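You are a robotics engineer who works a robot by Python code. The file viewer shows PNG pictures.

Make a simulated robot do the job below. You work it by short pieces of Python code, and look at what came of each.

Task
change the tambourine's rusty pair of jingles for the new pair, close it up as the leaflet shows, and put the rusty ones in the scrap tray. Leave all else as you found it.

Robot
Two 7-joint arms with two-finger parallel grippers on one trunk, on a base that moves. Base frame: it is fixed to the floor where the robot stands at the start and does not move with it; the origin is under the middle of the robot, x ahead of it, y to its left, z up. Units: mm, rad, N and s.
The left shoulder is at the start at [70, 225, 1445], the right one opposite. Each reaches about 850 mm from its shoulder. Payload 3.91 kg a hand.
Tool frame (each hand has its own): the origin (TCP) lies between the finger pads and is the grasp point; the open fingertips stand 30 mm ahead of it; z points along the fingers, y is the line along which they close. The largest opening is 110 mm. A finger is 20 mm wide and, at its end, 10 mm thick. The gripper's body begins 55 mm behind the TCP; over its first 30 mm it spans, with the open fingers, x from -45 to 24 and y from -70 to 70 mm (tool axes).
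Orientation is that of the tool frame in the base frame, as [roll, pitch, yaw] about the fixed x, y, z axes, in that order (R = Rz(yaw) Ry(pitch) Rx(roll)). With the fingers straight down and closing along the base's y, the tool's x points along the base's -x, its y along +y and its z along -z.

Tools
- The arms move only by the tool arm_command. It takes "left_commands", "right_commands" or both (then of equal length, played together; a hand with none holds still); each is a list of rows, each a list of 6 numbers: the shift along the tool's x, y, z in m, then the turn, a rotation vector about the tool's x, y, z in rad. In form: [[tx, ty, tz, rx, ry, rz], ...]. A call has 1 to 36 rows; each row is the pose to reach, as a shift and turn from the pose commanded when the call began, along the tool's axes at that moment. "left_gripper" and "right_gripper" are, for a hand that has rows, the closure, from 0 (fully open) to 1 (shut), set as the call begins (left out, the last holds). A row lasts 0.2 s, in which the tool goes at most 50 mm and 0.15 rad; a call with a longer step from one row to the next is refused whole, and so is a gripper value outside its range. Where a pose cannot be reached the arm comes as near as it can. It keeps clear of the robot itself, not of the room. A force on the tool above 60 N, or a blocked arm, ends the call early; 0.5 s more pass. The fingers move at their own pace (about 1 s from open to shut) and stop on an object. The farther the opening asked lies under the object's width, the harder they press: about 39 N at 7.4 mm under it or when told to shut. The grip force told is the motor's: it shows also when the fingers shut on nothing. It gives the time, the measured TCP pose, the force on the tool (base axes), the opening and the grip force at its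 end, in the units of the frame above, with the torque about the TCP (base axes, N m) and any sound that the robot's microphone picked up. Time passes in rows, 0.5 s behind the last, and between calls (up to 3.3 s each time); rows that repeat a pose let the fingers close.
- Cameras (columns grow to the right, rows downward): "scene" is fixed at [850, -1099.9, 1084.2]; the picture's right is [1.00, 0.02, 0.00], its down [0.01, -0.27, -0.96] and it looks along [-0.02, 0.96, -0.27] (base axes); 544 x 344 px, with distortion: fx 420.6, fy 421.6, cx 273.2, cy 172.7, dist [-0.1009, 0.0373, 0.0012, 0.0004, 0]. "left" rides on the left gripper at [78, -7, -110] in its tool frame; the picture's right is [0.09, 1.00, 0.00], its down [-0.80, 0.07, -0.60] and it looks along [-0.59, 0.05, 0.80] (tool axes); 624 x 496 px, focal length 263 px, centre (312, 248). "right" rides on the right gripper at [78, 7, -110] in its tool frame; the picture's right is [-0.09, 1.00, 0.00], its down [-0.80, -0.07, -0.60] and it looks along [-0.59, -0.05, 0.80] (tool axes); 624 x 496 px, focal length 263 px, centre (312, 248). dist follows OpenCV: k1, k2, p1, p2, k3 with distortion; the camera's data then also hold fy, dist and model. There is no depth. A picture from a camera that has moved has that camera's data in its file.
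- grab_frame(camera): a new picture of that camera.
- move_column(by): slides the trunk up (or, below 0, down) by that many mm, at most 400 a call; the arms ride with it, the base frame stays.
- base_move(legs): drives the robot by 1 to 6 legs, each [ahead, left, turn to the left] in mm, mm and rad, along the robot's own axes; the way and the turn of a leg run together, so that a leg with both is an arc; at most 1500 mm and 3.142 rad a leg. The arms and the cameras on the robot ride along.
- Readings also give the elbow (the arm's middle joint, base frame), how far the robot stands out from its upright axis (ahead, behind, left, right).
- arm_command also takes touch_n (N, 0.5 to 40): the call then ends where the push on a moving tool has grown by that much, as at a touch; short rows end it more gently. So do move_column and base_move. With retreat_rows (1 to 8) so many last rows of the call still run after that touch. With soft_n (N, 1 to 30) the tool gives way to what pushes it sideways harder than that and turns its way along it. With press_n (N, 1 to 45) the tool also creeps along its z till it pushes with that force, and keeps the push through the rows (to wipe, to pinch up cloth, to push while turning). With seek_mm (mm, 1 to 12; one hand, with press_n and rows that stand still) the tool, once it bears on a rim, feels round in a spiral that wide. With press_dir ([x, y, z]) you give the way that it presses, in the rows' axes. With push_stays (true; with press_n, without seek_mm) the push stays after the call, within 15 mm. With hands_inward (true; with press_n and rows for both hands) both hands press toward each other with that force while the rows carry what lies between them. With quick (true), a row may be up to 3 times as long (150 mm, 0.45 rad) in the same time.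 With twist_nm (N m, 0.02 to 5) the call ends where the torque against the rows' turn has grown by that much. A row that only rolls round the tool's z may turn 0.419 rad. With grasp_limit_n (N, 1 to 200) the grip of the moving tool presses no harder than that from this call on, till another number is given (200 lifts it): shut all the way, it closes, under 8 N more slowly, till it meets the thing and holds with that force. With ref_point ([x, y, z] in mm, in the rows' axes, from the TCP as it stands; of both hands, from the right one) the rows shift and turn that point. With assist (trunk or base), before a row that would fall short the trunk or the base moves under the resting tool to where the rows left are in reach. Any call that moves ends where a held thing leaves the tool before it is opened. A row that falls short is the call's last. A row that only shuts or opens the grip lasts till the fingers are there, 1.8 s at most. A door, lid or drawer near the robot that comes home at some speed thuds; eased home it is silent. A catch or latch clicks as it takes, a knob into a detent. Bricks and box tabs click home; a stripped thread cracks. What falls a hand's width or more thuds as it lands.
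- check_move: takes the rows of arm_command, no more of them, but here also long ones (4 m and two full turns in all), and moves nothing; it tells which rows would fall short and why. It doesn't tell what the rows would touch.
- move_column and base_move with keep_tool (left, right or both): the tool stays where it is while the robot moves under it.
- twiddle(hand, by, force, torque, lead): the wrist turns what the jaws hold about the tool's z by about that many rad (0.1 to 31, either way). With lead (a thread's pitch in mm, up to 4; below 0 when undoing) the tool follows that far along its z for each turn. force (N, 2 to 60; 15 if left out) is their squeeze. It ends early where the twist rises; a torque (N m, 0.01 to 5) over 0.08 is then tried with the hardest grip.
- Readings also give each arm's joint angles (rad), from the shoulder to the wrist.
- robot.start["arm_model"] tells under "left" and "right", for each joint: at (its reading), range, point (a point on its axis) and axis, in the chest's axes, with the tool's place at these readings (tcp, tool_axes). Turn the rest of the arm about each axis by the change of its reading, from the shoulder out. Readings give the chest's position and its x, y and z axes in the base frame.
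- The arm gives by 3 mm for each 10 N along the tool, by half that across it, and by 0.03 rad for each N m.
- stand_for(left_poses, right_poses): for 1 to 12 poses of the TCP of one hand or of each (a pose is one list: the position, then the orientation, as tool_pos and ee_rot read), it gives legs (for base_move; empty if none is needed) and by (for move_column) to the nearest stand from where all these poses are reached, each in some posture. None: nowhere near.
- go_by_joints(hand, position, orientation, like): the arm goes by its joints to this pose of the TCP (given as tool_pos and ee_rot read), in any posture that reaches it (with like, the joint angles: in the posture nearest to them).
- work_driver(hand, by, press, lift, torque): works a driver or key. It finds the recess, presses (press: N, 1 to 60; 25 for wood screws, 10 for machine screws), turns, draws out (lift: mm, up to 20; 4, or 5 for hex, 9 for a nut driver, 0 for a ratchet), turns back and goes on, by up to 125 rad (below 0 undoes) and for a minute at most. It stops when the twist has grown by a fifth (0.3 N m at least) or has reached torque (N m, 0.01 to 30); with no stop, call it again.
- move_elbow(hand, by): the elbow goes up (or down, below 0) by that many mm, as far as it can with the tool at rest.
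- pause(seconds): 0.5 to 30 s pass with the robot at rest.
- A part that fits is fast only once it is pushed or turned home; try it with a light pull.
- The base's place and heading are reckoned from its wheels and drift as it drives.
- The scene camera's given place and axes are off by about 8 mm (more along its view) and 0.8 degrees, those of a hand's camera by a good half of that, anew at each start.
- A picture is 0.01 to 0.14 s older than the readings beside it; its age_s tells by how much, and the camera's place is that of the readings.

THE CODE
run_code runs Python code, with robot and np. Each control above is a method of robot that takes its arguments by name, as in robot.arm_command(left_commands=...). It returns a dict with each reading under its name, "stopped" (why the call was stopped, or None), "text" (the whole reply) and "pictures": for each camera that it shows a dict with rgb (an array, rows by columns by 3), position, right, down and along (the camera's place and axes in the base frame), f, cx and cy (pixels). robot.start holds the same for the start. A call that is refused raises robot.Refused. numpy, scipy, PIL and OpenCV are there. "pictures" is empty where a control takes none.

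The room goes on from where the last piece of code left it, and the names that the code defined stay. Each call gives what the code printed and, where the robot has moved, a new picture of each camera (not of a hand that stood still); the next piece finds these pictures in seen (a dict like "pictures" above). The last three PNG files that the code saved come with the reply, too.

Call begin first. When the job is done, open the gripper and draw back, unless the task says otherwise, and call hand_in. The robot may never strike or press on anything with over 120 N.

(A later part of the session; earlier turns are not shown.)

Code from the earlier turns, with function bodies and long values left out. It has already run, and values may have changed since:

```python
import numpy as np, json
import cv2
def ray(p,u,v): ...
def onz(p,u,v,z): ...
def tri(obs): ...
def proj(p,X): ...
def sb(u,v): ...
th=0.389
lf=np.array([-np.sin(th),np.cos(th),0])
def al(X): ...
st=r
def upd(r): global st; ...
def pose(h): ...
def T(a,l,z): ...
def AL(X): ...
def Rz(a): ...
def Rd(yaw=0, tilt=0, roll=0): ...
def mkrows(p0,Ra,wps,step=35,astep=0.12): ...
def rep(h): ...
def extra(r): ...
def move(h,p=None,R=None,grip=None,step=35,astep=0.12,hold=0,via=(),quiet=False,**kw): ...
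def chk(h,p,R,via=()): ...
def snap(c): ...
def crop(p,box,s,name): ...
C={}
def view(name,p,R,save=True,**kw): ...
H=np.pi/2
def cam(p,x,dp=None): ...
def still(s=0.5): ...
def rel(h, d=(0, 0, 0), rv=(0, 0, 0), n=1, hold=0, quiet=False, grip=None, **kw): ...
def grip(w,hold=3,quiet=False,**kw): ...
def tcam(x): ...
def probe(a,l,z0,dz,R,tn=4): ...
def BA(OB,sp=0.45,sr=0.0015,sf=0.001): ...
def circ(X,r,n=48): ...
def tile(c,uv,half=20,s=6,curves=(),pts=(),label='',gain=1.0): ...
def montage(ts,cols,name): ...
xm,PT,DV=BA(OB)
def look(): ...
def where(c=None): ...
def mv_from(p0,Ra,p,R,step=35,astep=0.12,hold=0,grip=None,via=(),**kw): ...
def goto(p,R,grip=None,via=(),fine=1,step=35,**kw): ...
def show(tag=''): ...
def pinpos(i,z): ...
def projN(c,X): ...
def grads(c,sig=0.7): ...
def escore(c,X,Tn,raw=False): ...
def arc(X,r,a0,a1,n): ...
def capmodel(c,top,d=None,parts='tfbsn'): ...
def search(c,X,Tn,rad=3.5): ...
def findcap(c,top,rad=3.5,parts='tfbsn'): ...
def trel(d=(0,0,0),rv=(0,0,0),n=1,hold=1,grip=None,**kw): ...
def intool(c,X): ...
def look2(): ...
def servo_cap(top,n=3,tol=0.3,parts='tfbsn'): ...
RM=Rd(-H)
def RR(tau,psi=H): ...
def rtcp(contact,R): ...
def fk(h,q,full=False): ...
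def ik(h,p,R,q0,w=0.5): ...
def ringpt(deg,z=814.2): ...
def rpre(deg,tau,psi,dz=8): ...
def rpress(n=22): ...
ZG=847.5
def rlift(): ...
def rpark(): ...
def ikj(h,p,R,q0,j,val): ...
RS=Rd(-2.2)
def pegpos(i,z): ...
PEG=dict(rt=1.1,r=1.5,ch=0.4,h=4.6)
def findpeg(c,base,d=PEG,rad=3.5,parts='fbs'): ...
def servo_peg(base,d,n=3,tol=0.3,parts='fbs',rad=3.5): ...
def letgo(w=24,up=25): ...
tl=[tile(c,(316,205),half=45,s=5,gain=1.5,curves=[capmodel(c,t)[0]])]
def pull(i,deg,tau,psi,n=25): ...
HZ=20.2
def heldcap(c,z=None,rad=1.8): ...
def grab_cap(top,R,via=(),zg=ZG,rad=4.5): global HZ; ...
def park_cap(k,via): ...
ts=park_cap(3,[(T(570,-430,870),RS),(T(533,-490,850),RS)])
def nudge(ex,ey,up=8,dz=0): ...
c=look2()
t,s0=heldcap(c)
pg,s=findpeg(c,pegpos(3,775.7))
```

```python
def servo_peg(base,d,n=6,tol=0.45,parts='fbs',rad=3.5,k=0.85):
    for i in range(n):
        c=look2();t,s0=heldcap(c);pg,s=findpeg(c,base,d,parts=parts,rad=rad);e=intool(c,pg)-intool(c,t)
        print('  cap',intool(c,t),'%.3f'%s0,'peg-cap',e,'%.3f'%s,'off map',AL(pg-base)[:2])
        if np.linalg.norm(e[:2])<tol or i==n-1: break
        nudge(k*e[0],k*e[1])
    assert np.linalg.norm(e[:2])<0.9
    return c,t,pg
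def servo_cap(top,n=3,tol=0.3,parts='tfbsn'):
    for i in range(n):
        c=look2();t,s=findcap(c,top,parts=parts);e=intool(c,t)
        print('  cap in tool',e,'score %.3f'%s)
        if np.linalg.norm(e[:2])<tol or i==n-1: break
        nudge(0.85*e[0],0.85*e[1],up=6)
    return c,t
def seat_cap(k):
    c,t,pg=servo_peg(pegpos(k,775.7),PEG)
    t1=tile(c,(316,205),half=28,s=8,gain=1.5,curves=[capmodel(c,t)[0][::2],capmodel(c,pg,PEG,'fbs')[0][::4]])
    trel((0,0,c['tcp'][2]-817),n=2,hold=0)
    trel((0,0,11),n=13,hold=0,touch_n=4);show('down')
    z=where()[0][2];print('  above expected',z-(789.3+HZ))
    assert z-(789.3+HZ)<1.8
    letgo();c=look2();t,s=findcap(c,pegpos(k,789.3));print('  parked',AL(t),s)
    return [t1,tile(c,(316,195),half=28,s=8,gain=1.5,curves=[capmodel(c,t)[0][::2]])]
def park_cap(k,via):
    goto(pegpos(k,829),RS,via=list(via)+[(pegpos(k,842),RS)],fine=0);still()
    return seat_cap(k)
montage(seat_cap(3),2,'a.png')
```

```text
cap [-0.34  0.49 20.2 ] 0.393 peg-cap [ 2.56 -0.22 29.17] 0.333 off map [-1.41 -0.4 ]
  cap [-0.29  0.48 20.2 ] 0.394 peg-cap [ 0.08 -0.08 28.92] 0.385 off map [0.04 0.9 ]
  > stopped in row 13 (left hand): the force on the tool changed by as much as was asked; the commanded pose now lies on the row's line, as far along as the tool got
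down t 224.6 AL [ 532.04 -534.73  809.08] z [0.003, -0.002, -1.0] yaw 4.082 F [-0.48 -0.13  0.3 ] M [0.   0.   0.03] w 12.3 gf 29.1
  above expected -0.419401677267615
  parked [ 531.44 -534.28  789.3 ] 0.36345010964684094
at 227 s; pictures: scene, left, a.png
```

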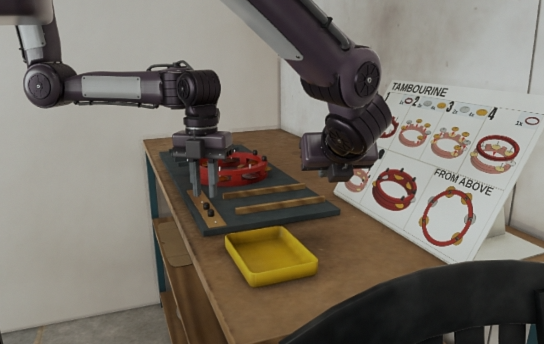

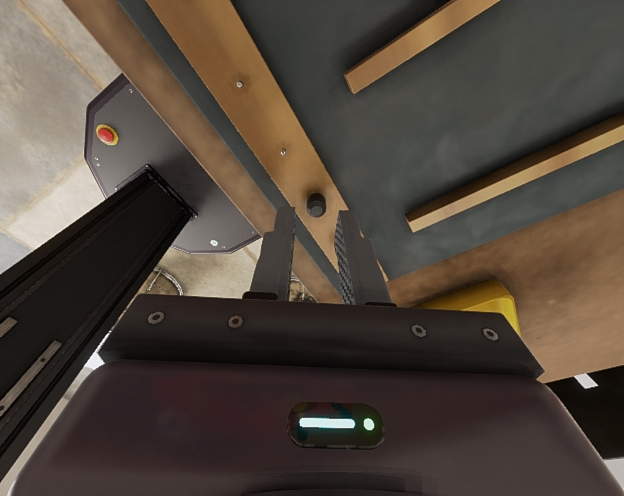

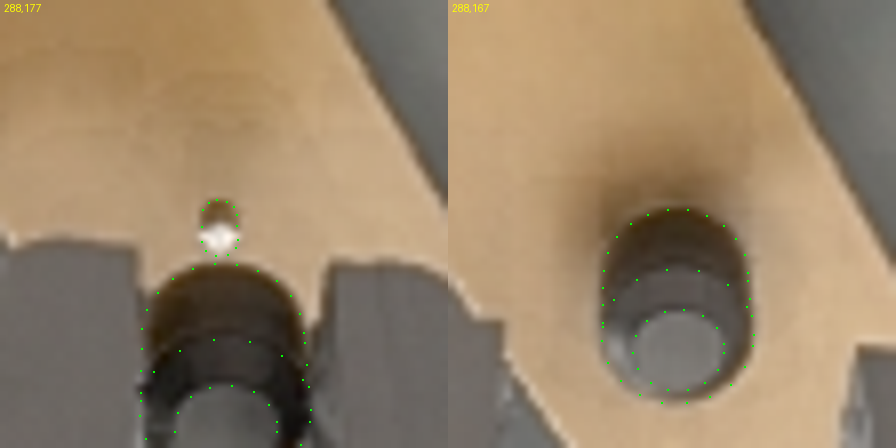

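```python
def back():
    goto(T(660,-300,880),RM,via=[(pose('left')[0]*[1,1,0]+[0,0,850],pose('left')[1]),(T(560,-420,872),Rd(-2.0))],fine=0)
back()
ts,cP2=pull(2,-57,1.0,1.25,28)
rpark()
ts+=park_cap(2,[(T(570,-430,870),RS)])
montage([t.resize((400,400)) for t in ts],4,'a.png')
```

```text
every row is in reach
right t 233.4 AL [ 692.87 -402.34  845.  ] zaxis [0.263, 0.799, -0.541] F [0.8, 0.1, 0.2] M [-0.01, -0.03, 0.04] w 0.1 gf 30.1 stop None
  > right joints allow a turn about the tool's z of: [3.84, -1.571]
  err [-0.88 -0.12  6.18] [0.916, 0.157, -1.651, 0.93, -0.211, 0.22, -2.238]
right t 236.0 AL [ 694.42 -401.46  837.6 ] zaxis [0.263, 0.8, -0.539] F [0.2, 0.3, 0.9] M [0.03, 0.0, -0.02] w 0.1 gf 30.7 stop stopped in row 10 (right hand): the force on the tool changed by as much as was asked; the commanded pose now lies on the row's line, as far along as the tool got
  contact z 812.9960772331319
right t 237.4 AL [ 696.4  -398.49  838.1 ] zaxis [0.267, 0.818, -0.51] F [-0.5, -1.6, 27.1] M [0.56, 0.06, 0.0] w 0.1 gf 31.0 stop None
  > right joints allow a turn about the tool's z of: [3.665, -1.571]
  first [-1.14  0.77 35.25] 0.333 off map [-0.2  -2.08]
  cap in tool [-0.53  0.61 20.24] score 0.396
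  cap in tool [ 0.34 -0.28 20.09] score 0.394
pre t 242.8 AL [ 734.56 -346.74  847.79] z [-0.003, -0.002, -1.0] yaw -1.573 F [0.  0.  0.7] M [0.02 0.02 0.02] w 24.2 gf 0.1
grip t 244.9 AL [ 734.46 -346.67  846.66] z [-0.002, -0.0, -1.0] yaw -1.572 F [-0.76 -0.01 -0.2 ] M [0.02 0.   0.  ] w 12.3 gf 28.7
  > heard: pop
pulled t 246.8 AL [ 734.56 -348.52  851.84] z [-0.002, -0.001, -1.0] yaw -1.573 F [-0.06  1.43  0.  ] M [0.02 0.02 0.02] w 12.3 gf 28.6
   right F [0.9, 0.8, 28.0]
  held [ 0.66  0.38 19.53] 0.37672636532084564
right t 253.2 AL [ 699.5  -741.06  899.2 ] zaxis [0.226, 0.812, -0.539] F [0.2, 0.6, -0.2] M [0.01, 0.01, 0.0] w 0.1 gf 30.4 stop None
  > right joints allow a turn about the tool's z of: [6.283, -1.222]
  cap [ 0.6   0.37 19.53] 0.389 peg-cap [-1.06  0.96 29.57] 0.397 off map [-0.84  0.45]
  cap [ 0.71  0.39 19.53] 0.388 peg-cap [-1.05 -0.58 30.3 ] 0.404 off map [-0.65 -0.54]
  cap [ 0.61  0.42 19.53] 0.386 peg-cap [-1.47  0.17 29.7 ] 0.377 off map [-1.34 -3.13]
  cap [ 0.6   0.37 19.53] 0.382 peg-cap [-1.11  0.29 30.14] 0.349 off map [-1.22 -3.12]
  cap [ 0.61  0.42 19.53] 0.388 peg-cap [ 2.97 -0.93 29.76] 0.349 off map [-0.41 -0.48]
  cap [ 0.61  0.42 19.53] 0.385 peg-cap [ 0.4   0.04 29.35] 0.367 off map [ 0.25 -0.59]
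  > stopped in row 13 (left hand): the force on the tool changed by as much as was asked; the commanded pose now lies on the row's line, as far along as the tool got
down t 267.9 AL [ 532.15 -494.83  809.6 ] z [0.003, 0.0, -1.0] yaw 4.087 F [ 0.09 -0.04  0.6 ] M [-0.03 -0.02  0.02] w 12.3 gf 29.2
  above expected 0.7678152177826405
  parked [ 533.23 -494.56  789.3 ] 0.34959357150741577
at 271 s; pictures: scene, left, a.png
```

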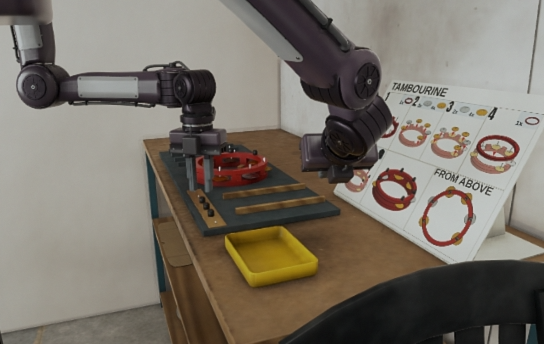

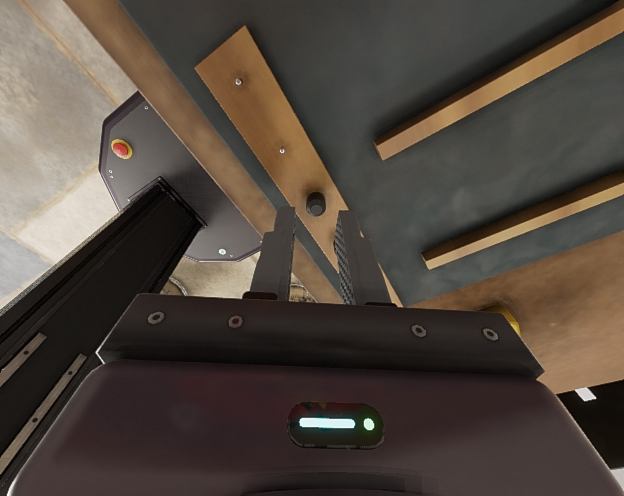

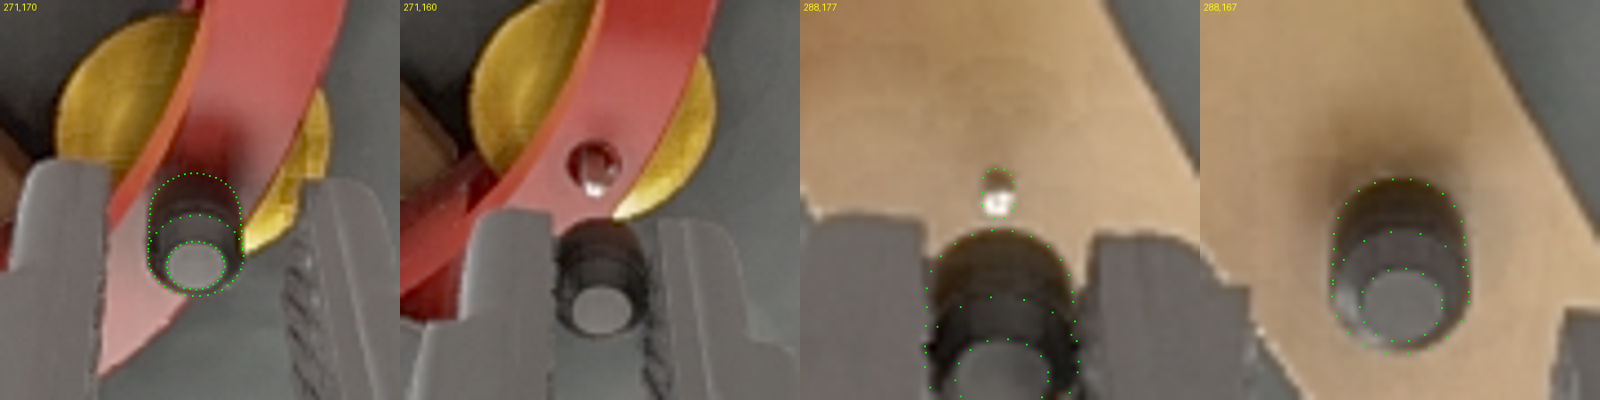

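```python
def nudge(ex,ey,up=8,dz=0,side=4.5):
    s=pose('left')[1].T@lf*side
    pts=[(ex+s[0],ey+s[1],-up),(ex+s[0],ey+s[1],-up),(ex,ey,-up),(ex,ey,(dz-up)/2),(ex,ey,dz),(ex,ey,dz)]
    upd(robot.arm_command(left_commands=[[float(x)/1000 for x in p]+[0,0,0] for p in pts]));still()
def servo_cap(top,n=3,tol=0.3,parts='tfbsn'):
    for i in range(n):
        c=look2();t,s=findcap(c,top,parts=parts);e=intool(c,t)
        print('  cap in tool',e,'score %.3f'%s)
        if np.linalg.norm(e[:2])<tol or i==n-1: break
        nudge(0.85*e[0],0.85*e[1],up=7,side=3)
    return c,t
def back(to=(660,-270,880)):
    goto(T(*to),RM,via=[(pose('left')[0]*[1,1,0]+[0,0,855],pose('left')[1]),(T(560,-400,875),Rd(-2.0))],fine=0)
back()
ts,cP3=pull(3,-43,0.98,1.1,32)
montage([t.resize((400,400)) for t in ts],2,'a.png')
```

```text
every row is in reach
right t 276.6 AL [ 708.65 -383.63  845.2 ] zaxis [0.372, 0.74, -0.56] F [0.4, 0.7, 0.4] M [-0.05, 0.0, 0.0] w 0.1 gf 30.0 stop None
  > right joints allow a turn about the tool's z of: [2.967, -1.745]
  err [0.24 2.59 5.98] [0.89, 0.101, -1.621, 0.909, -0.164, 0.063, -2.173]
right t 279.5 AL [ 709.25 -382.68  837.8 ] zaxis [0.372, 0.742, -0.558] F [-0.7, 0.1, 0.9] M [0.02, 0.0, -0.04] w 0.1 gf 30.1 stop stopped in row 12 (right hand): the force on the tool changed by as much as was asked; the commanded pose now lies on the row's line, as far along as the tool got
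  contact z 812.7651257118006
right t 280.9 AL [ 711.71 -380.12  837.5 ] zaxis [0.387, 0.763, -0.518] F [-0.5, -1.0, 32.3] M [0.62, -0.03, 0.0] w 0.1 gf 30.4 stop None
  > right joints allow a turn about the tool's z of: [2.793, -1.571]
  first [-0.39 -0.98 34.76] 0.354 off map [ 0.18 -1.8 ]
  cap in tool [-0.98  0.63 20.15] score 0.371
  cap in tool [ 0.14  0.36 19.91] score 0.404
pre t 286.8 AL [ 734.19 -272.7   847.61] z [0.002, -0.001, -1.0] yaw -1.567 F [ 0.14 -0.71  0.1 ] M [-0.   -0.01  0.01] w 24.4 gf 0.1
grip t 289.0 AL [ 734.11 -272.72  847.8 ] z [0.003, -0.001, -1.0] yaw -1.567 F [ 1.02  0.12 -0.6 ] M [-0.03 -0.02 -0.01] w 12.5 gf 29.4
  > heard: pop
pulled t 290.9 AL [ 734.26 -271.61  852.27] z [0.003, -0.0, -1.0] yaw -1.567 F [-0.24 -0.33  0.7 ] M [-0.   -0.01  0.01] w 12.5 gf 29.1
   right F [1.1, 0.6, 31.0]
  held [ 0.17  0.5  20.01] 0.4221675677919345
at 292 s; pictures: scene, right, left, a.png
```

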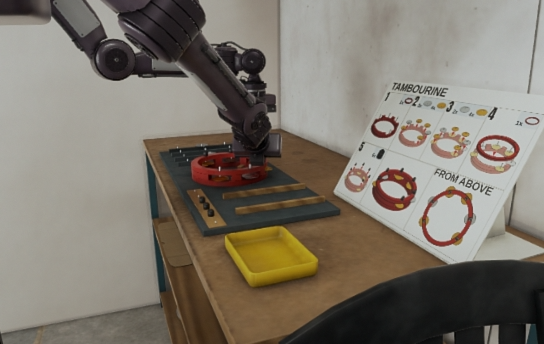

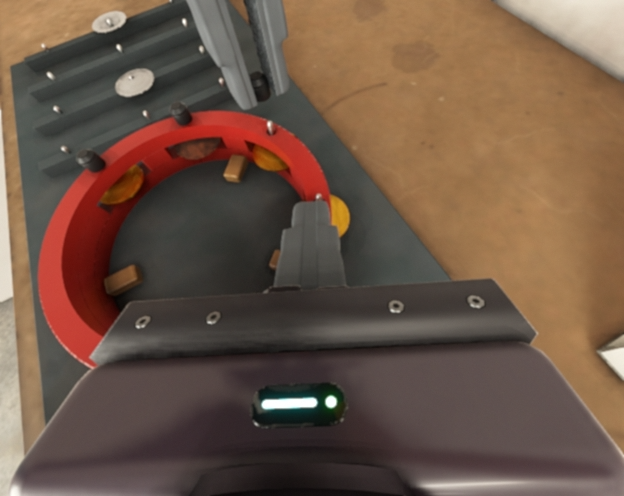

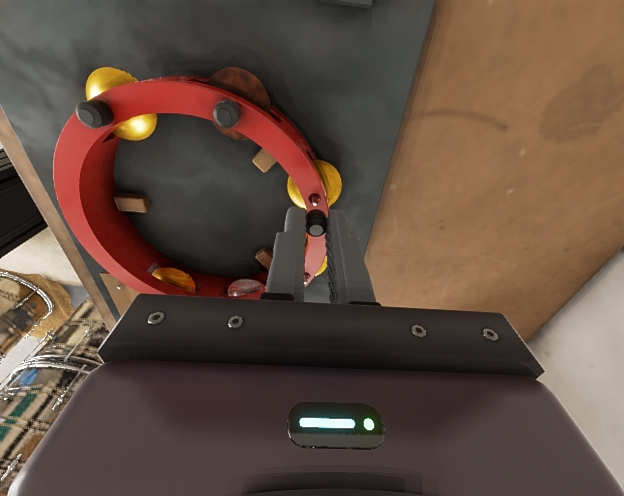

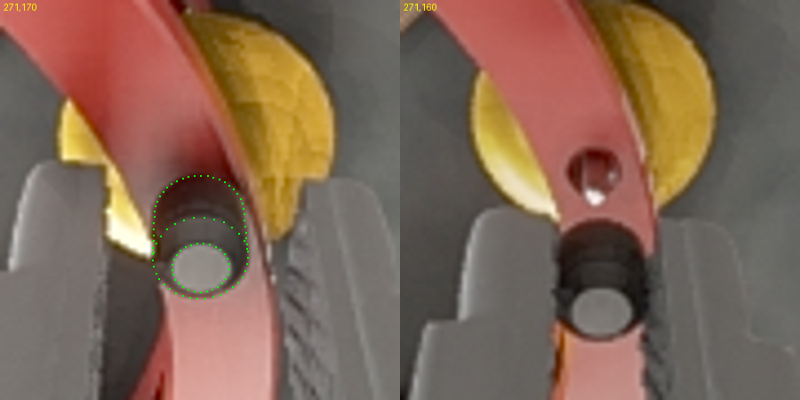

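```python
rpark()
ts=park_cap(1,[(T(570,-400,872),RS)])
montage([t.resize((400,400)) for t in ts],2,'a.png')
back((690,-200,880))
for deg,tau,psi in [(138,0.95,1.25),(140,1.0,1.5),(168,0.95,1.4)]:
    R=RR(tau,psi);p=rtcp(ringpt(deg),R)
    chk('right',p,R,via=[(T(620,-480,890),R),(p+T(0,0,45)-60*np.array([R[0,2],R[1,2],0]),R),(p+[0,0,35],R)])
```

```text
right t 297.4 AL [ 700.01 -740.08  900.3 ] zaxis [0.226, 0.811, -0.54] F [0.2, -0.6, 0.1] M [0.0, 0.03, 0.01] w 0.1 gf 30.0 stop None
  > right joints allow a turn about the tool's z of: [6.283, -1.222]
  cap [ 0.15  0.38 20.01] 0.381 peg-cap [-1.46  3.64 30.75] 0.434 off map [-0.49 -1.58]
  cap [ 0.16  0.42 20.  ] 0.384 peg-cap [-0.1   0.49 30.45] 0.398 off map [-0.46 -1.92]
  cap [ 0.15  0.42 20.  ] 0.380 peg-cap [-0.88 -0.01 30.95] 0.402 off map [-1.27 -0.45]
  cap [ 0.16  0.42 20.  ] 0.382 peg-cap [-1.64  0.29 30.9 ] 0.389 off map [-1.57 -3.57]
  cap [ 0.1   0.39 20.  ] 0.387 peg-cap [-0.94  0.3  30.4 ] 0.366 off map [-0.75 -1.69]
  cap [ 0.16  0.42 20.  ] 0.375 peg-cap [ 3.32  0.   30.49] 0.330 off map [-0.47 -1.54]
Traceback (most recent call last):
  File "code58", line 3, in <module>
    ts=park_cap(1,[(T(570,-400,872),RS)])
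  File "code55", line 28, in park_cap
    return seat_cap(k)
  File "code55", line 18, in seat_cap
    c,t,pg=servo_peg(pegpos(k,775.7),PEG)
           ~~~~~~~~~^^^^^^^^^^^^^^^^^^^^^
  File "code55", line 8, in servo_peg
    assert np.linalg.norm(e[:2])<0.9
           ^^^^^^^^^^^^^^^^^^^^^^^^^
AssertionError
at 310 s; pictures: scene, right, left
```

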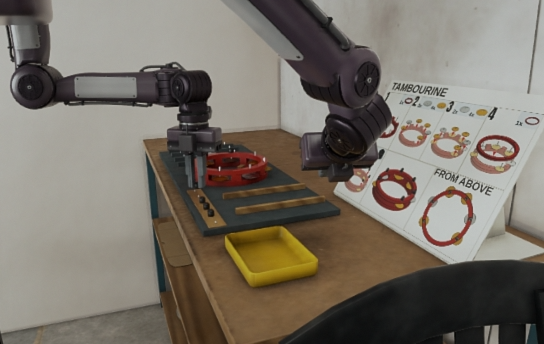

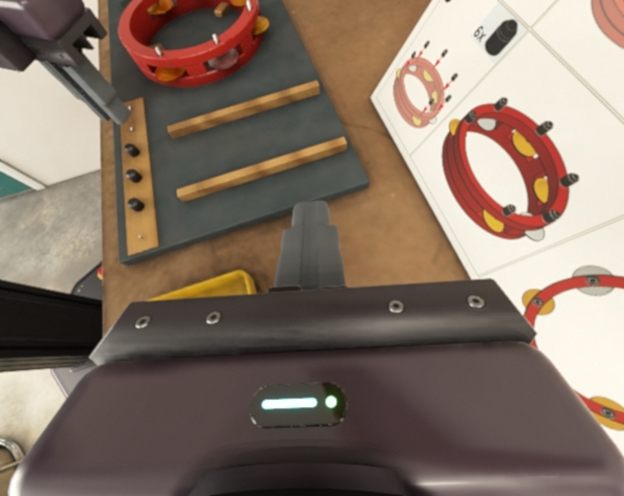

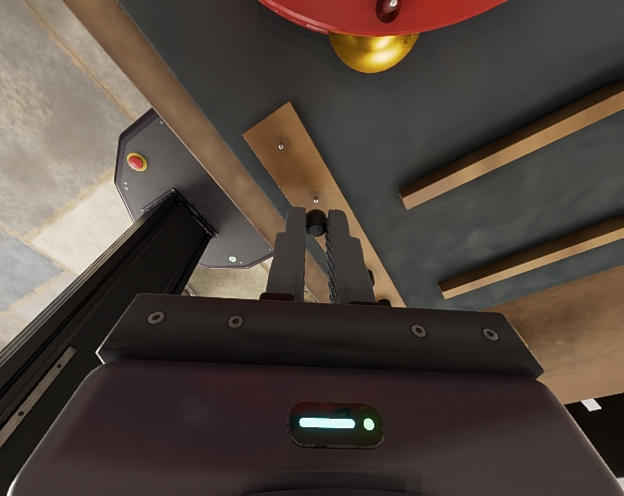

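```python
def masked(c,t):
    X,_=capmodel(c,t);u=projN(c,X)
    m=np.zeros(c['rgb'].shape[:2],np.uint8)
    cv2.fillConvexPoly(m,cv2.convexHull(np.round(u-0.5).astype(np.int32)),1)
    m=cv2.dilate(m,np.ones((5,5),np.uint8))
    c2=dict(c);c2['G']=[(gx*(1-m),gy*(1-m)) for gx,gy in grads(c)];return c2
def nudge(ex,ey,up=6,dz=0,side=0):
    pts=[(ex,ey,min(dz,0)-up),(ex,ey,dz-up/2),(ex,ey,dz),(ex,ey,dz)]
    upd(robot.arm_command(left_commands=[[float(x)/1000 for x in p]+[0,0,0] for p in pts]));still()
def servo_peg(base,d,n=6,tol=0.45,parts='fbs',rad=4,k=0.9):
    for i in range(n):
        c=look2();t,s0=heldcap(c);pg,s=findpeg(masked(c,t),base,d,parts=parts,rad=rad);e=intool(c,pg)-intool(c,t)
        print('  cap',intool(c,t),'%.3f'%s0,'peg-cap',e,'%.3f'%s,'off map',AL(pg-base)[:2])
        if np.linalg.norm(e[:2])<tol or i==n-1: break
        nudge(k*e[0],k*e[1])
    assert np.linalg.norm(e[:2])<0.9
    return c,t,pg
def park_cap(k,via):
    goto(pegpos(k,834),RS,via=list(via)+[(pegpos(k,846),RS)],fine=0);still()
    return seat_cap(k)
nudge(2.5,0,dz=-4)
ts=seat_cap(1)
montage([t.resize((400,400)) for t in ts],2,'a.png')
back((690,-200,880))
for deg,tau,psi in [(138,0.95,1.25),(140,1.0,1.5),(168,0.95,1.4)]:
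    R=RR(tau,psi);p=rtcp(ringpt(deg),R)
    chk('right',p,R,via=[(T(620,-480,890),R),(p+T(0,0,45)-60*np.array([R[0,2],R[1,2],0]),R),(p+[0,0,35],R)])
```

```text
cap [ 0.16  0.43 20.  ] 0.384 peg-cap [ 0.27 -0.59 34.47] 0.379 off map [-0.19  0.19]
  cap [ 0.14  0.38 20.  ] 0.390 peg-cap [-0.07  0.17 34.31] 0.361 off map [-0.1   0.15]
  > stopped in row 13 (left hand): the force on the tool changed by as much as was asked; the commanded pose now lies on the row's line, as far along as the tool got
down t 317.3 AL [ 532.83 -454.07  809.37] z [-0.005, -0.001, -1.0] yaw 4.079 F [0.3 0.2 1.8] M [ 0.   -0.02 -0.01] w 12.5 gf 28.8
  above expected 0.06061928496933433
  parked [ 532.74 -452.5   789.3 ] 0.3432105018570479
every row is in reach
every row is in reach
every row is in reach
at 322 s; pictures: scene, left, a.png
```

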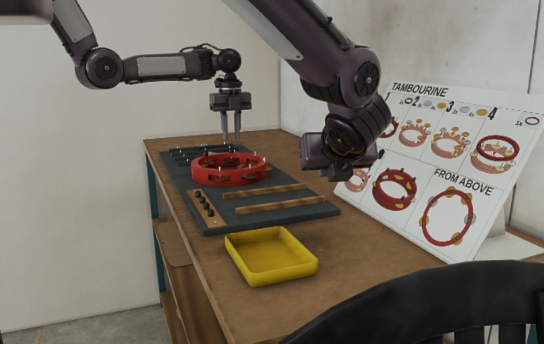

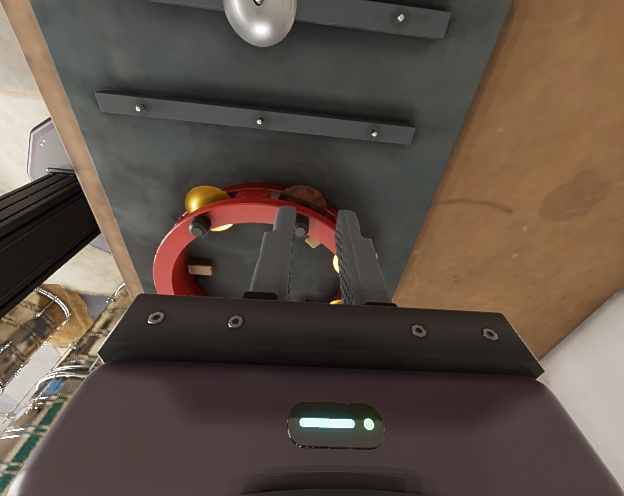

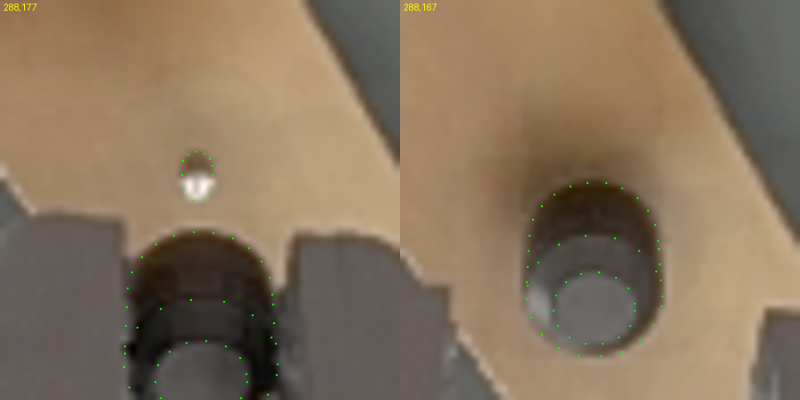

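```python
CT=np.array([650.0,-307.2])
ts,cP4=pull(4,140,0.95,1.25,32)
montage([t.resize((400,400)) for t in ts],2,'a.png')
```

```text
every row is in reach
right t 327.1 AL [ 573.62 -263.76  846.1 ] zaxis [0.257, 0.771, -0.582] F [0.8, -0.2, -0.6] M [-0.01, 0.01, 0.01] w 0.1 gf 30.8 stop None
  > right joints allow a turn about the tool's z of: [1.571, -1.745]
  err [-0.04  1.94  6.32] [0.801, -0.061, -1.698, 1.045, -0.152, -0.164, -2.222]
right t 329.6 AL [ 575.   -263.03  839.4 ] zaxis [0.257, 0.771, -0.582] F [-0.3, -0.2, 0.7] M [0.03, -0.02, 0.01] w 0.1 gf 30.4 stop stopped in row 10 (right hand): the force on the tool changed by as much as was asked; the commanded pose now lies on the row's line, as far along as the tool got
  contact z 813.7968015922783
right t 331.0 AL [ 575.18 -259.97  838.4 ] zaxis [0.266, 0.794, -0.546] F [0.7, 0.6, 32.3] M [0.65, 0.01, 0.01] w 0.1 gf 30.3 stop None
  > right joints allow a turn about the tool's z of: [1.222, -1.571]
  first [-0.01  0.22 34.63] 0.311 off map [ 0.17 -0.12]
  cap in tool [ 0.7  -0.18 21.09] score 0.400
  cap in tool [-0.08  0.37 20.82] score 0.411
pre t 335.7 AL [ 680.36 -220.61  848.52] z [-0.002, 0.001, -1.0] yaw -1.568 F [0.05 1.17 0.3 ] M [-0.01  0.03  0.03] w 24.3 gf 0.1
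grip t 337.9 AL [ 680.24 -219.96  848.73] z [-0.001, 0.002, -1.0] yaw -1.566 F [0.47 0.89 0.6 ] M [ 0.01 -0.05  0.03] w 12.2 gf 28.9
  > heard: pop
pulled t 340.2 AL [ 681.16 -220.48  853.25] z [-0.0, 0.001, -1.0] yaw -1.567 F [-0.19  0.08  0.4 ] M [ 0.02 -0.01  0.01] w 12.2 gf 28.9
   right F [0.0, 0.6, 31.5]
  held [-0.76  0.39 20.92] 0.37072920611454663
at 342 s; pictures: scene, right, left, a.png
```

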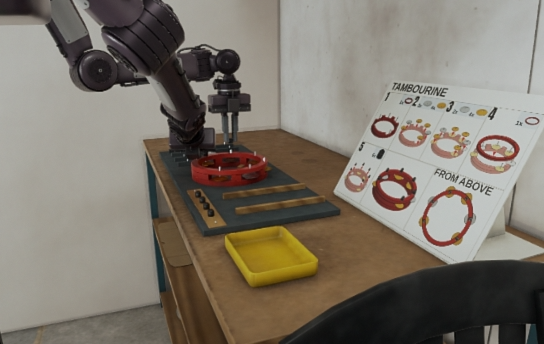

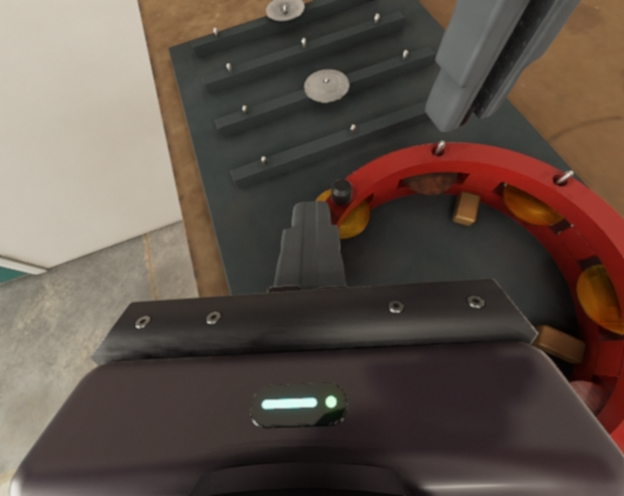

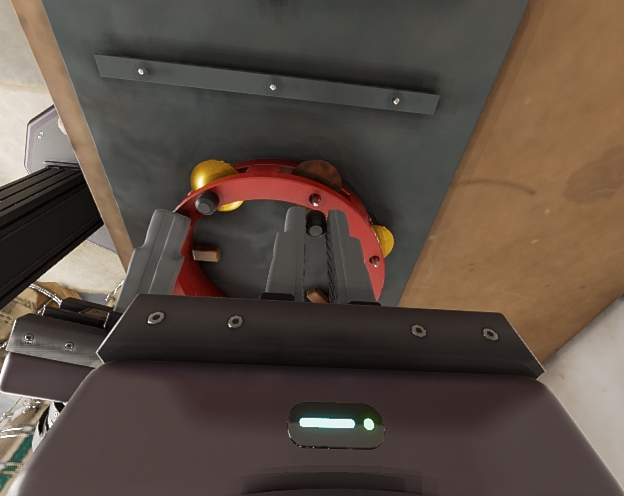

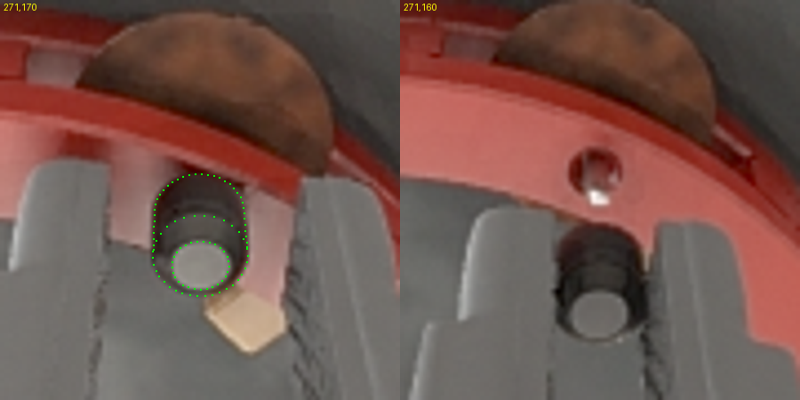

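```python
rpark()
ts=park_cap(0,[(T(600,-330,878),RS),(T(545,-400,872),RS)])
back((650,-190,880))
t2,cP5=pull(5,174,0.95,1.4,30)
rpark()
montage([t.resize((400,400)) for t in ts+t2],4,'a.png')
```

```text
right t 347.5 AL [ 701.89 -737.61  898.4 ] zaxis [0.22, 0.812, -0.541] F [0.4, 0.2, 0.5] M [0.0, 0.02, 0.03] w 0.1 gf 29.8 stop None
  > right joints allow a turn about the tool's z of: [6.283, -1.222]
  cap [-0.96  0.5  20.93] 0.376 peg-cap [ 1.76  2.78 33.14] 0.385 off map [ 0.26 -0.81]
  cap [-0.96  0.49 20.92] 0.380 peg-cap [-0.83  0.25 34.4 ] 0.364 off map [-0.23 -0.56]
  cap [-0.96  0.5  20.93] 0.389 peg-cap [ 0.04  0.81 34.52] 0.375 off map [0.39 0.16]
  cap [-1.01  0.51 20.93] 0.386 peg-cap [-0.34  0.   34.03] 0.385 off map [-0.58 -0.9 ]
  > stopped in row 12 (left hand): the force on the tool changed by as much as was asked; the commanded pose now lies on the row's line, as far along as the tool got
down t 359.5 AL [ 535.35 -410.64  809.61] z [0.003, -0.006, -1.0] yaw 4.080 F [-1.08 -0.53  1.7 ] M [-0.04 -0.01 -0.03] w 12.2 gf 28.9
  above expected -0.6103582858504524
  parked [ 534.03 -410.58  789.3 ] 0.3382293469486105
every row is in reach
right t 369.2 AL [ 554.57 -316.04  846.2 ] zaxis [0.133, 0.802, -0.582] F [0.1, -0.5, 1.2] M [0.03, -0.04, 0.0] w 0.1 gf 30.1 stop None
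  > right joints allow a turn about the tool's z of: [3.142, -1.396]
  err [-0.77 -0.14  6.42] [0.845, 0.113, -1.73, 1.215, -0.215, -0.047, -2.271]
right t 371.9 AL [ 555.05 -316.99  839.6 ] zaxis [0.133, 0.802, -0.582] F [-0.5, 0.7, 0.1] M [0.01, 0.03, -0.01] w 0.1 gf 30.2 stop stopped in row 11 (right hand): the force on the tool changed by as much as was asked; the commanded pose now lies on the row's line, as far along as the tool got
  contact z 814.0158552621646
right t 373.3 AL [ 556.97 -313.89  838.2 ] zaxis [0.138, 0.826, -0.546] F [-0.2, -2.6, 30.9] M [0.54, 0.15, 0.0] w 0.1 gf 30.3 stop None
  > right joints allow a turn about the tool's z of: [2.967, -1.396]
  first [-0.74  0.52 34.32] 0.316 off map [-0.27 -0.65]
  cap in tool [ 0.36 -0.4  19.73] score 0.357
  cap in tool [-0.52  0.35 20.89] score 0.378
  cap in tool [ 0.62 -0.26 19.45] score 0.364
pre t 380.5 AL [ 606.74 -227.57  847.15] z [-0.0, -0.002, -1.0] yaw -1.570 F [0.4 0.7 0. ] M [-0.05  0.01  0.  ] w 24.5 gf 0.1
grip t 382.7 AL [ 605.41 -227.2   847.13] z [-0.002, 0.001, -1.0] yaw -1.570 F [-1.06  1.62 -0.2 ] M [ 0.05 -0.01  0.02] w 12.4 gf 29.4
  > heard: pop
pulled t 384.7 AL [ 606.41 -227.8   852.49] z [-0.002, 0.002, -1.0] yaw -1.570 F [-1.11 -0.08 -0.6 ] M [ 0.04  0.05 -0.05] w 12.4 gf 28.5
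   right F [1.1, -1.8, 29.3]
  held [ 0.03  0.33 19.44] 0.40259769041233257
right t 392.4 AL [ 698.92 -738.01  899.9 ] zaxis [0.227, 0.811, -0.539] F [0.4, 0.7, 0.4] M [-0.01, -0.01, 0.0] w 0.1 gf 30.0 stop None
  > right joints allow a turn about the tool's z of: [6.283, -1.222]
at 392 s; pictures: scene, right, left, a.png
```

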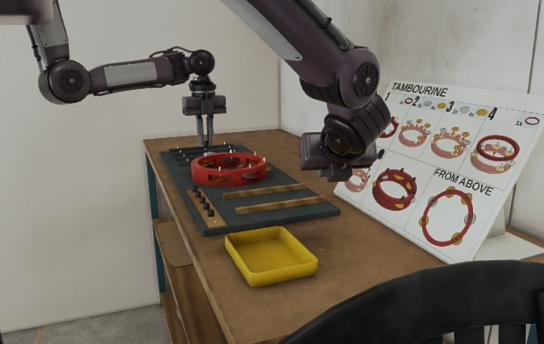

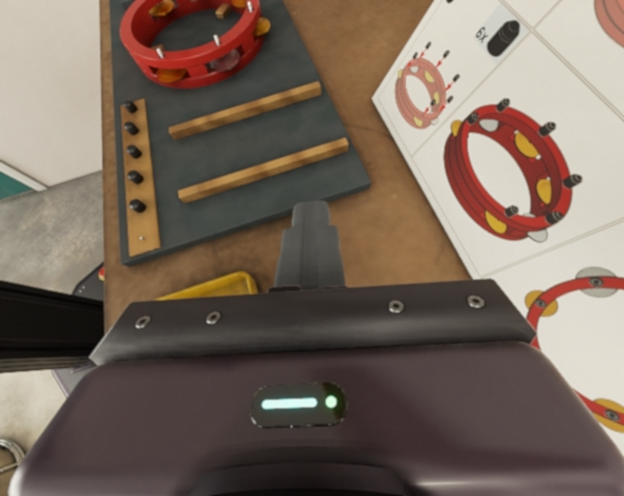

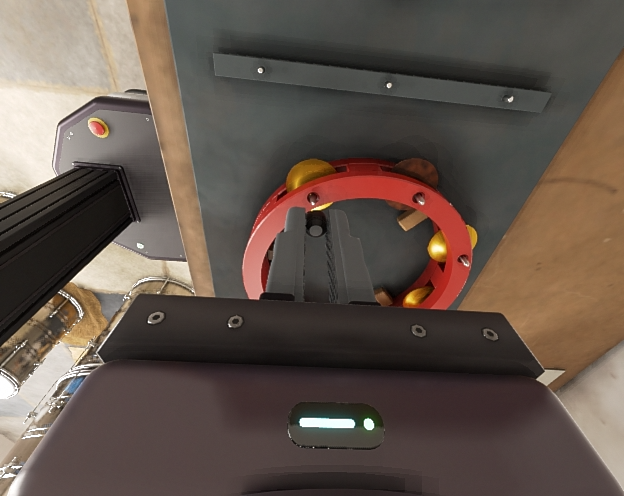

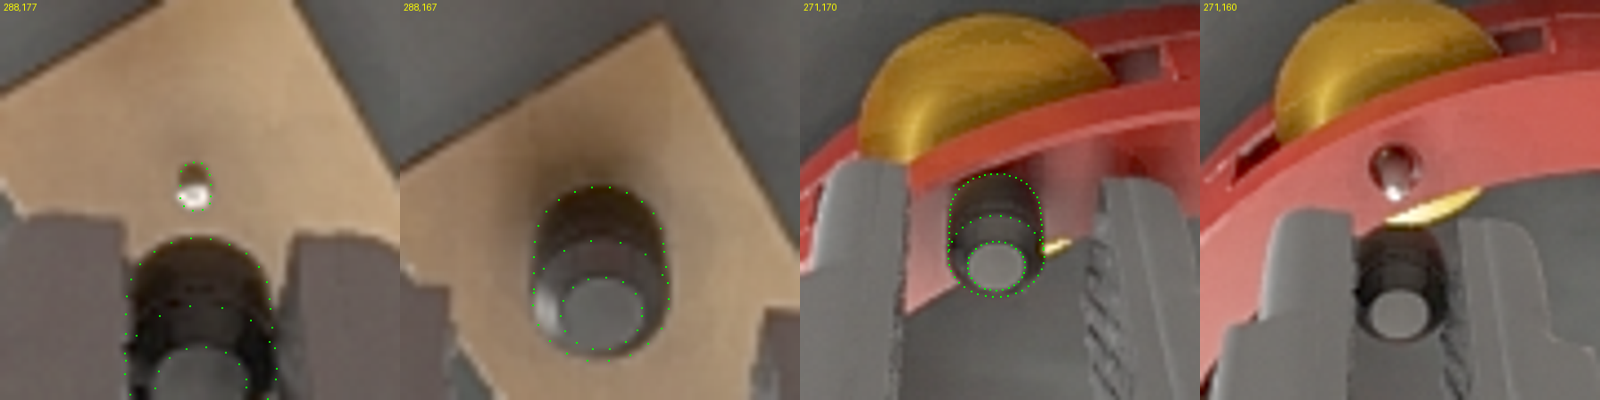

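```python
goto(T(535,-195,818),RM,via=[(T(535,-195,872),RM)],fine=0);still();show()
trel((0,0,20),n=22,hold=0,touch_n=3.5);show('down')
z6=where()[0][2];print('surface',z6-HZ-13.6)
```

```text
t 395.2 AL [ 533.89 -195.03  817.74] z [-0.002, 0.0, -1.0] yaw -1.570 F [0.35 0.07 0.1 ] M [ 0.01 -0.01 -0.02] w 12.4 gf 29.0
  > stopped in row 14 (left hand): the force on the tool changed by as much as was asked; the commanded pose now lies on the row's line, as far along as the tool got
down t 398.6 AL [ 534.38 -194.83  807.8 ] z [-0.002, 0.001, -1.0] yaw -1.570 F [0.23 0.56 1.4 ] M [ 0.04 -0.02  0.01] w 12.4 gf 29.1
surface 774.7547779898123
at 399 s; pictures: scene, left
```

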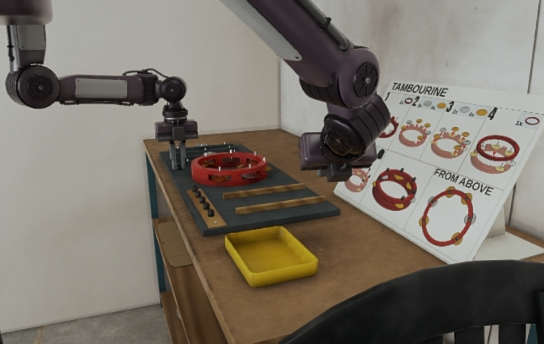

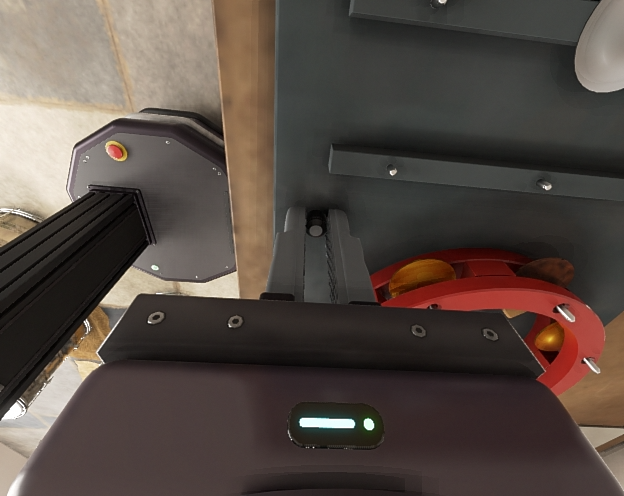

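```python
letgo();c=look2();K6,s=findcap(c,T(534.4,-194.8,788.3));print(AL(K6),s)
goto(T(655,-150,850),Rd(-H,0.5),via=[(T(560,-190,870),RM)],fine=0,grip=70);still();show()
c=look2();cS=c
ctr=T(CT[0],CT[1],0)
cv=[arc(ctr+[0,0,z],100,th+0.7,th+2.4,60)[0] for z in (814.2,804.2,794.2,784.2,774.7)]
tile(c,proj(c,ringpt(90,800)),half=90,s=7,gain=1.4,curves=cv).save('a.png')
```

```text
[ 533.61 -195.02  788.3 ] 0.31251672182656176
 t 403.5 AL [ 654.37 -149.79  847.9 ] z [-0.001, -0.481, -0.877] yaw -1.574 F [-0.93 -0.7   0.1 ] M [ 0.01 -0.    0.04] w 70.2 gf 0.0
at 403 s; pictures: scene, left, a.png
```

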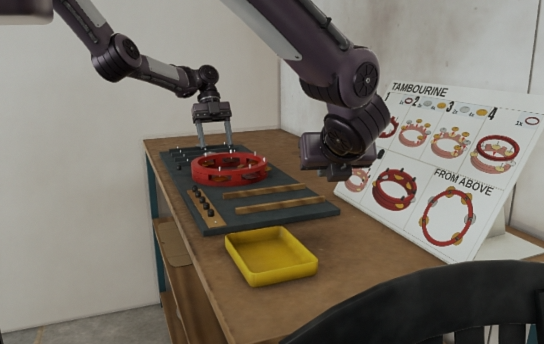

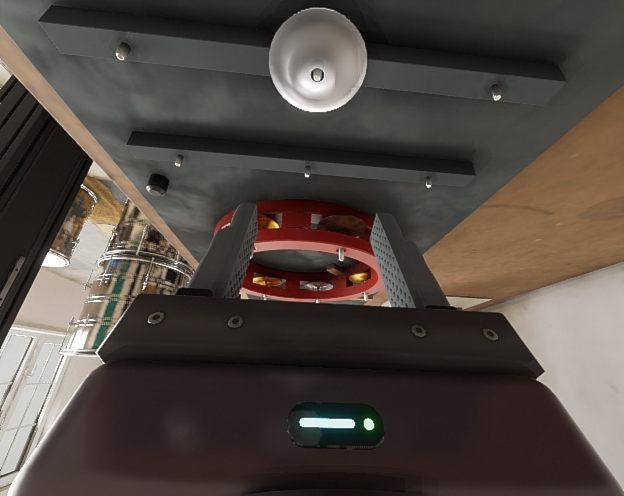

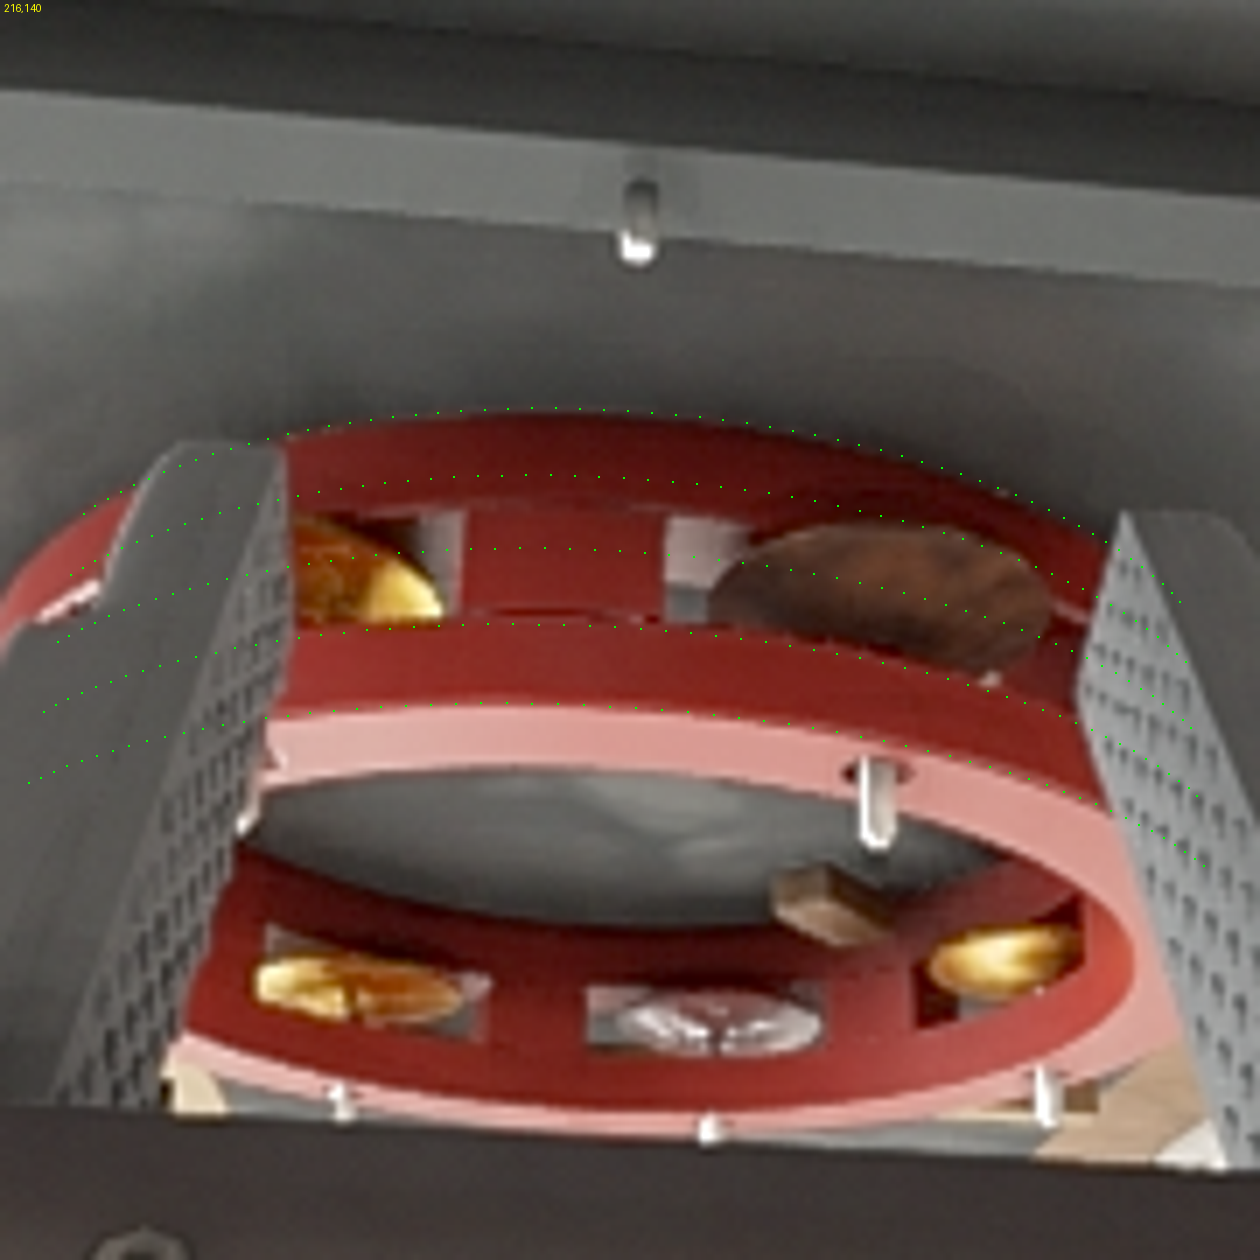

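```python
cc={v:cam(C[v],xm,DV.get(v)) for v in C if v!='closed'}
print('railA near end R',*[(AL(x[0]),x[1]) for x in [tri([(cc['c3'],573/2,192/2),(cc['c9'],653/2,190/2),(cc['c10'],517/2,350/2)])]])
print('railA near end L',*[(AL(x[0]),x[1]) for x in [tri([(cc['c3'],603/2,194/2),(cc['c9'],620/2,187/2),(cc['c10'],514/2,383/2)])]])
print('railB near end R',*[(AL(x[0]),x[1]) for x in [tri([(cc['c3'],255/2,159/2),(cc['c9'],985/2,229/2),(cc['c8'],1160/2,443/2)])]])
goto(T(690,-470,880),RM,via=[(T(655,-200,890),RM)],fine=0,grip=34);still()
c=look2();cR=c;crop(c,(0,0,624,310),2,'a.png')
```

```text
railA near end R (array([ 582.49, -487.54,  779.11]), [1.1, 0.4, 0.7])
railA near end L (array([ 582.51, -477.37,  785.28]), [0.0, 0.2, 0.1])
railB near end R (array([ 581.66, -585.96,  787.26]), [0.4, 0.3, 0.3])
at 407 s; pictures: scene, left, a.png
```

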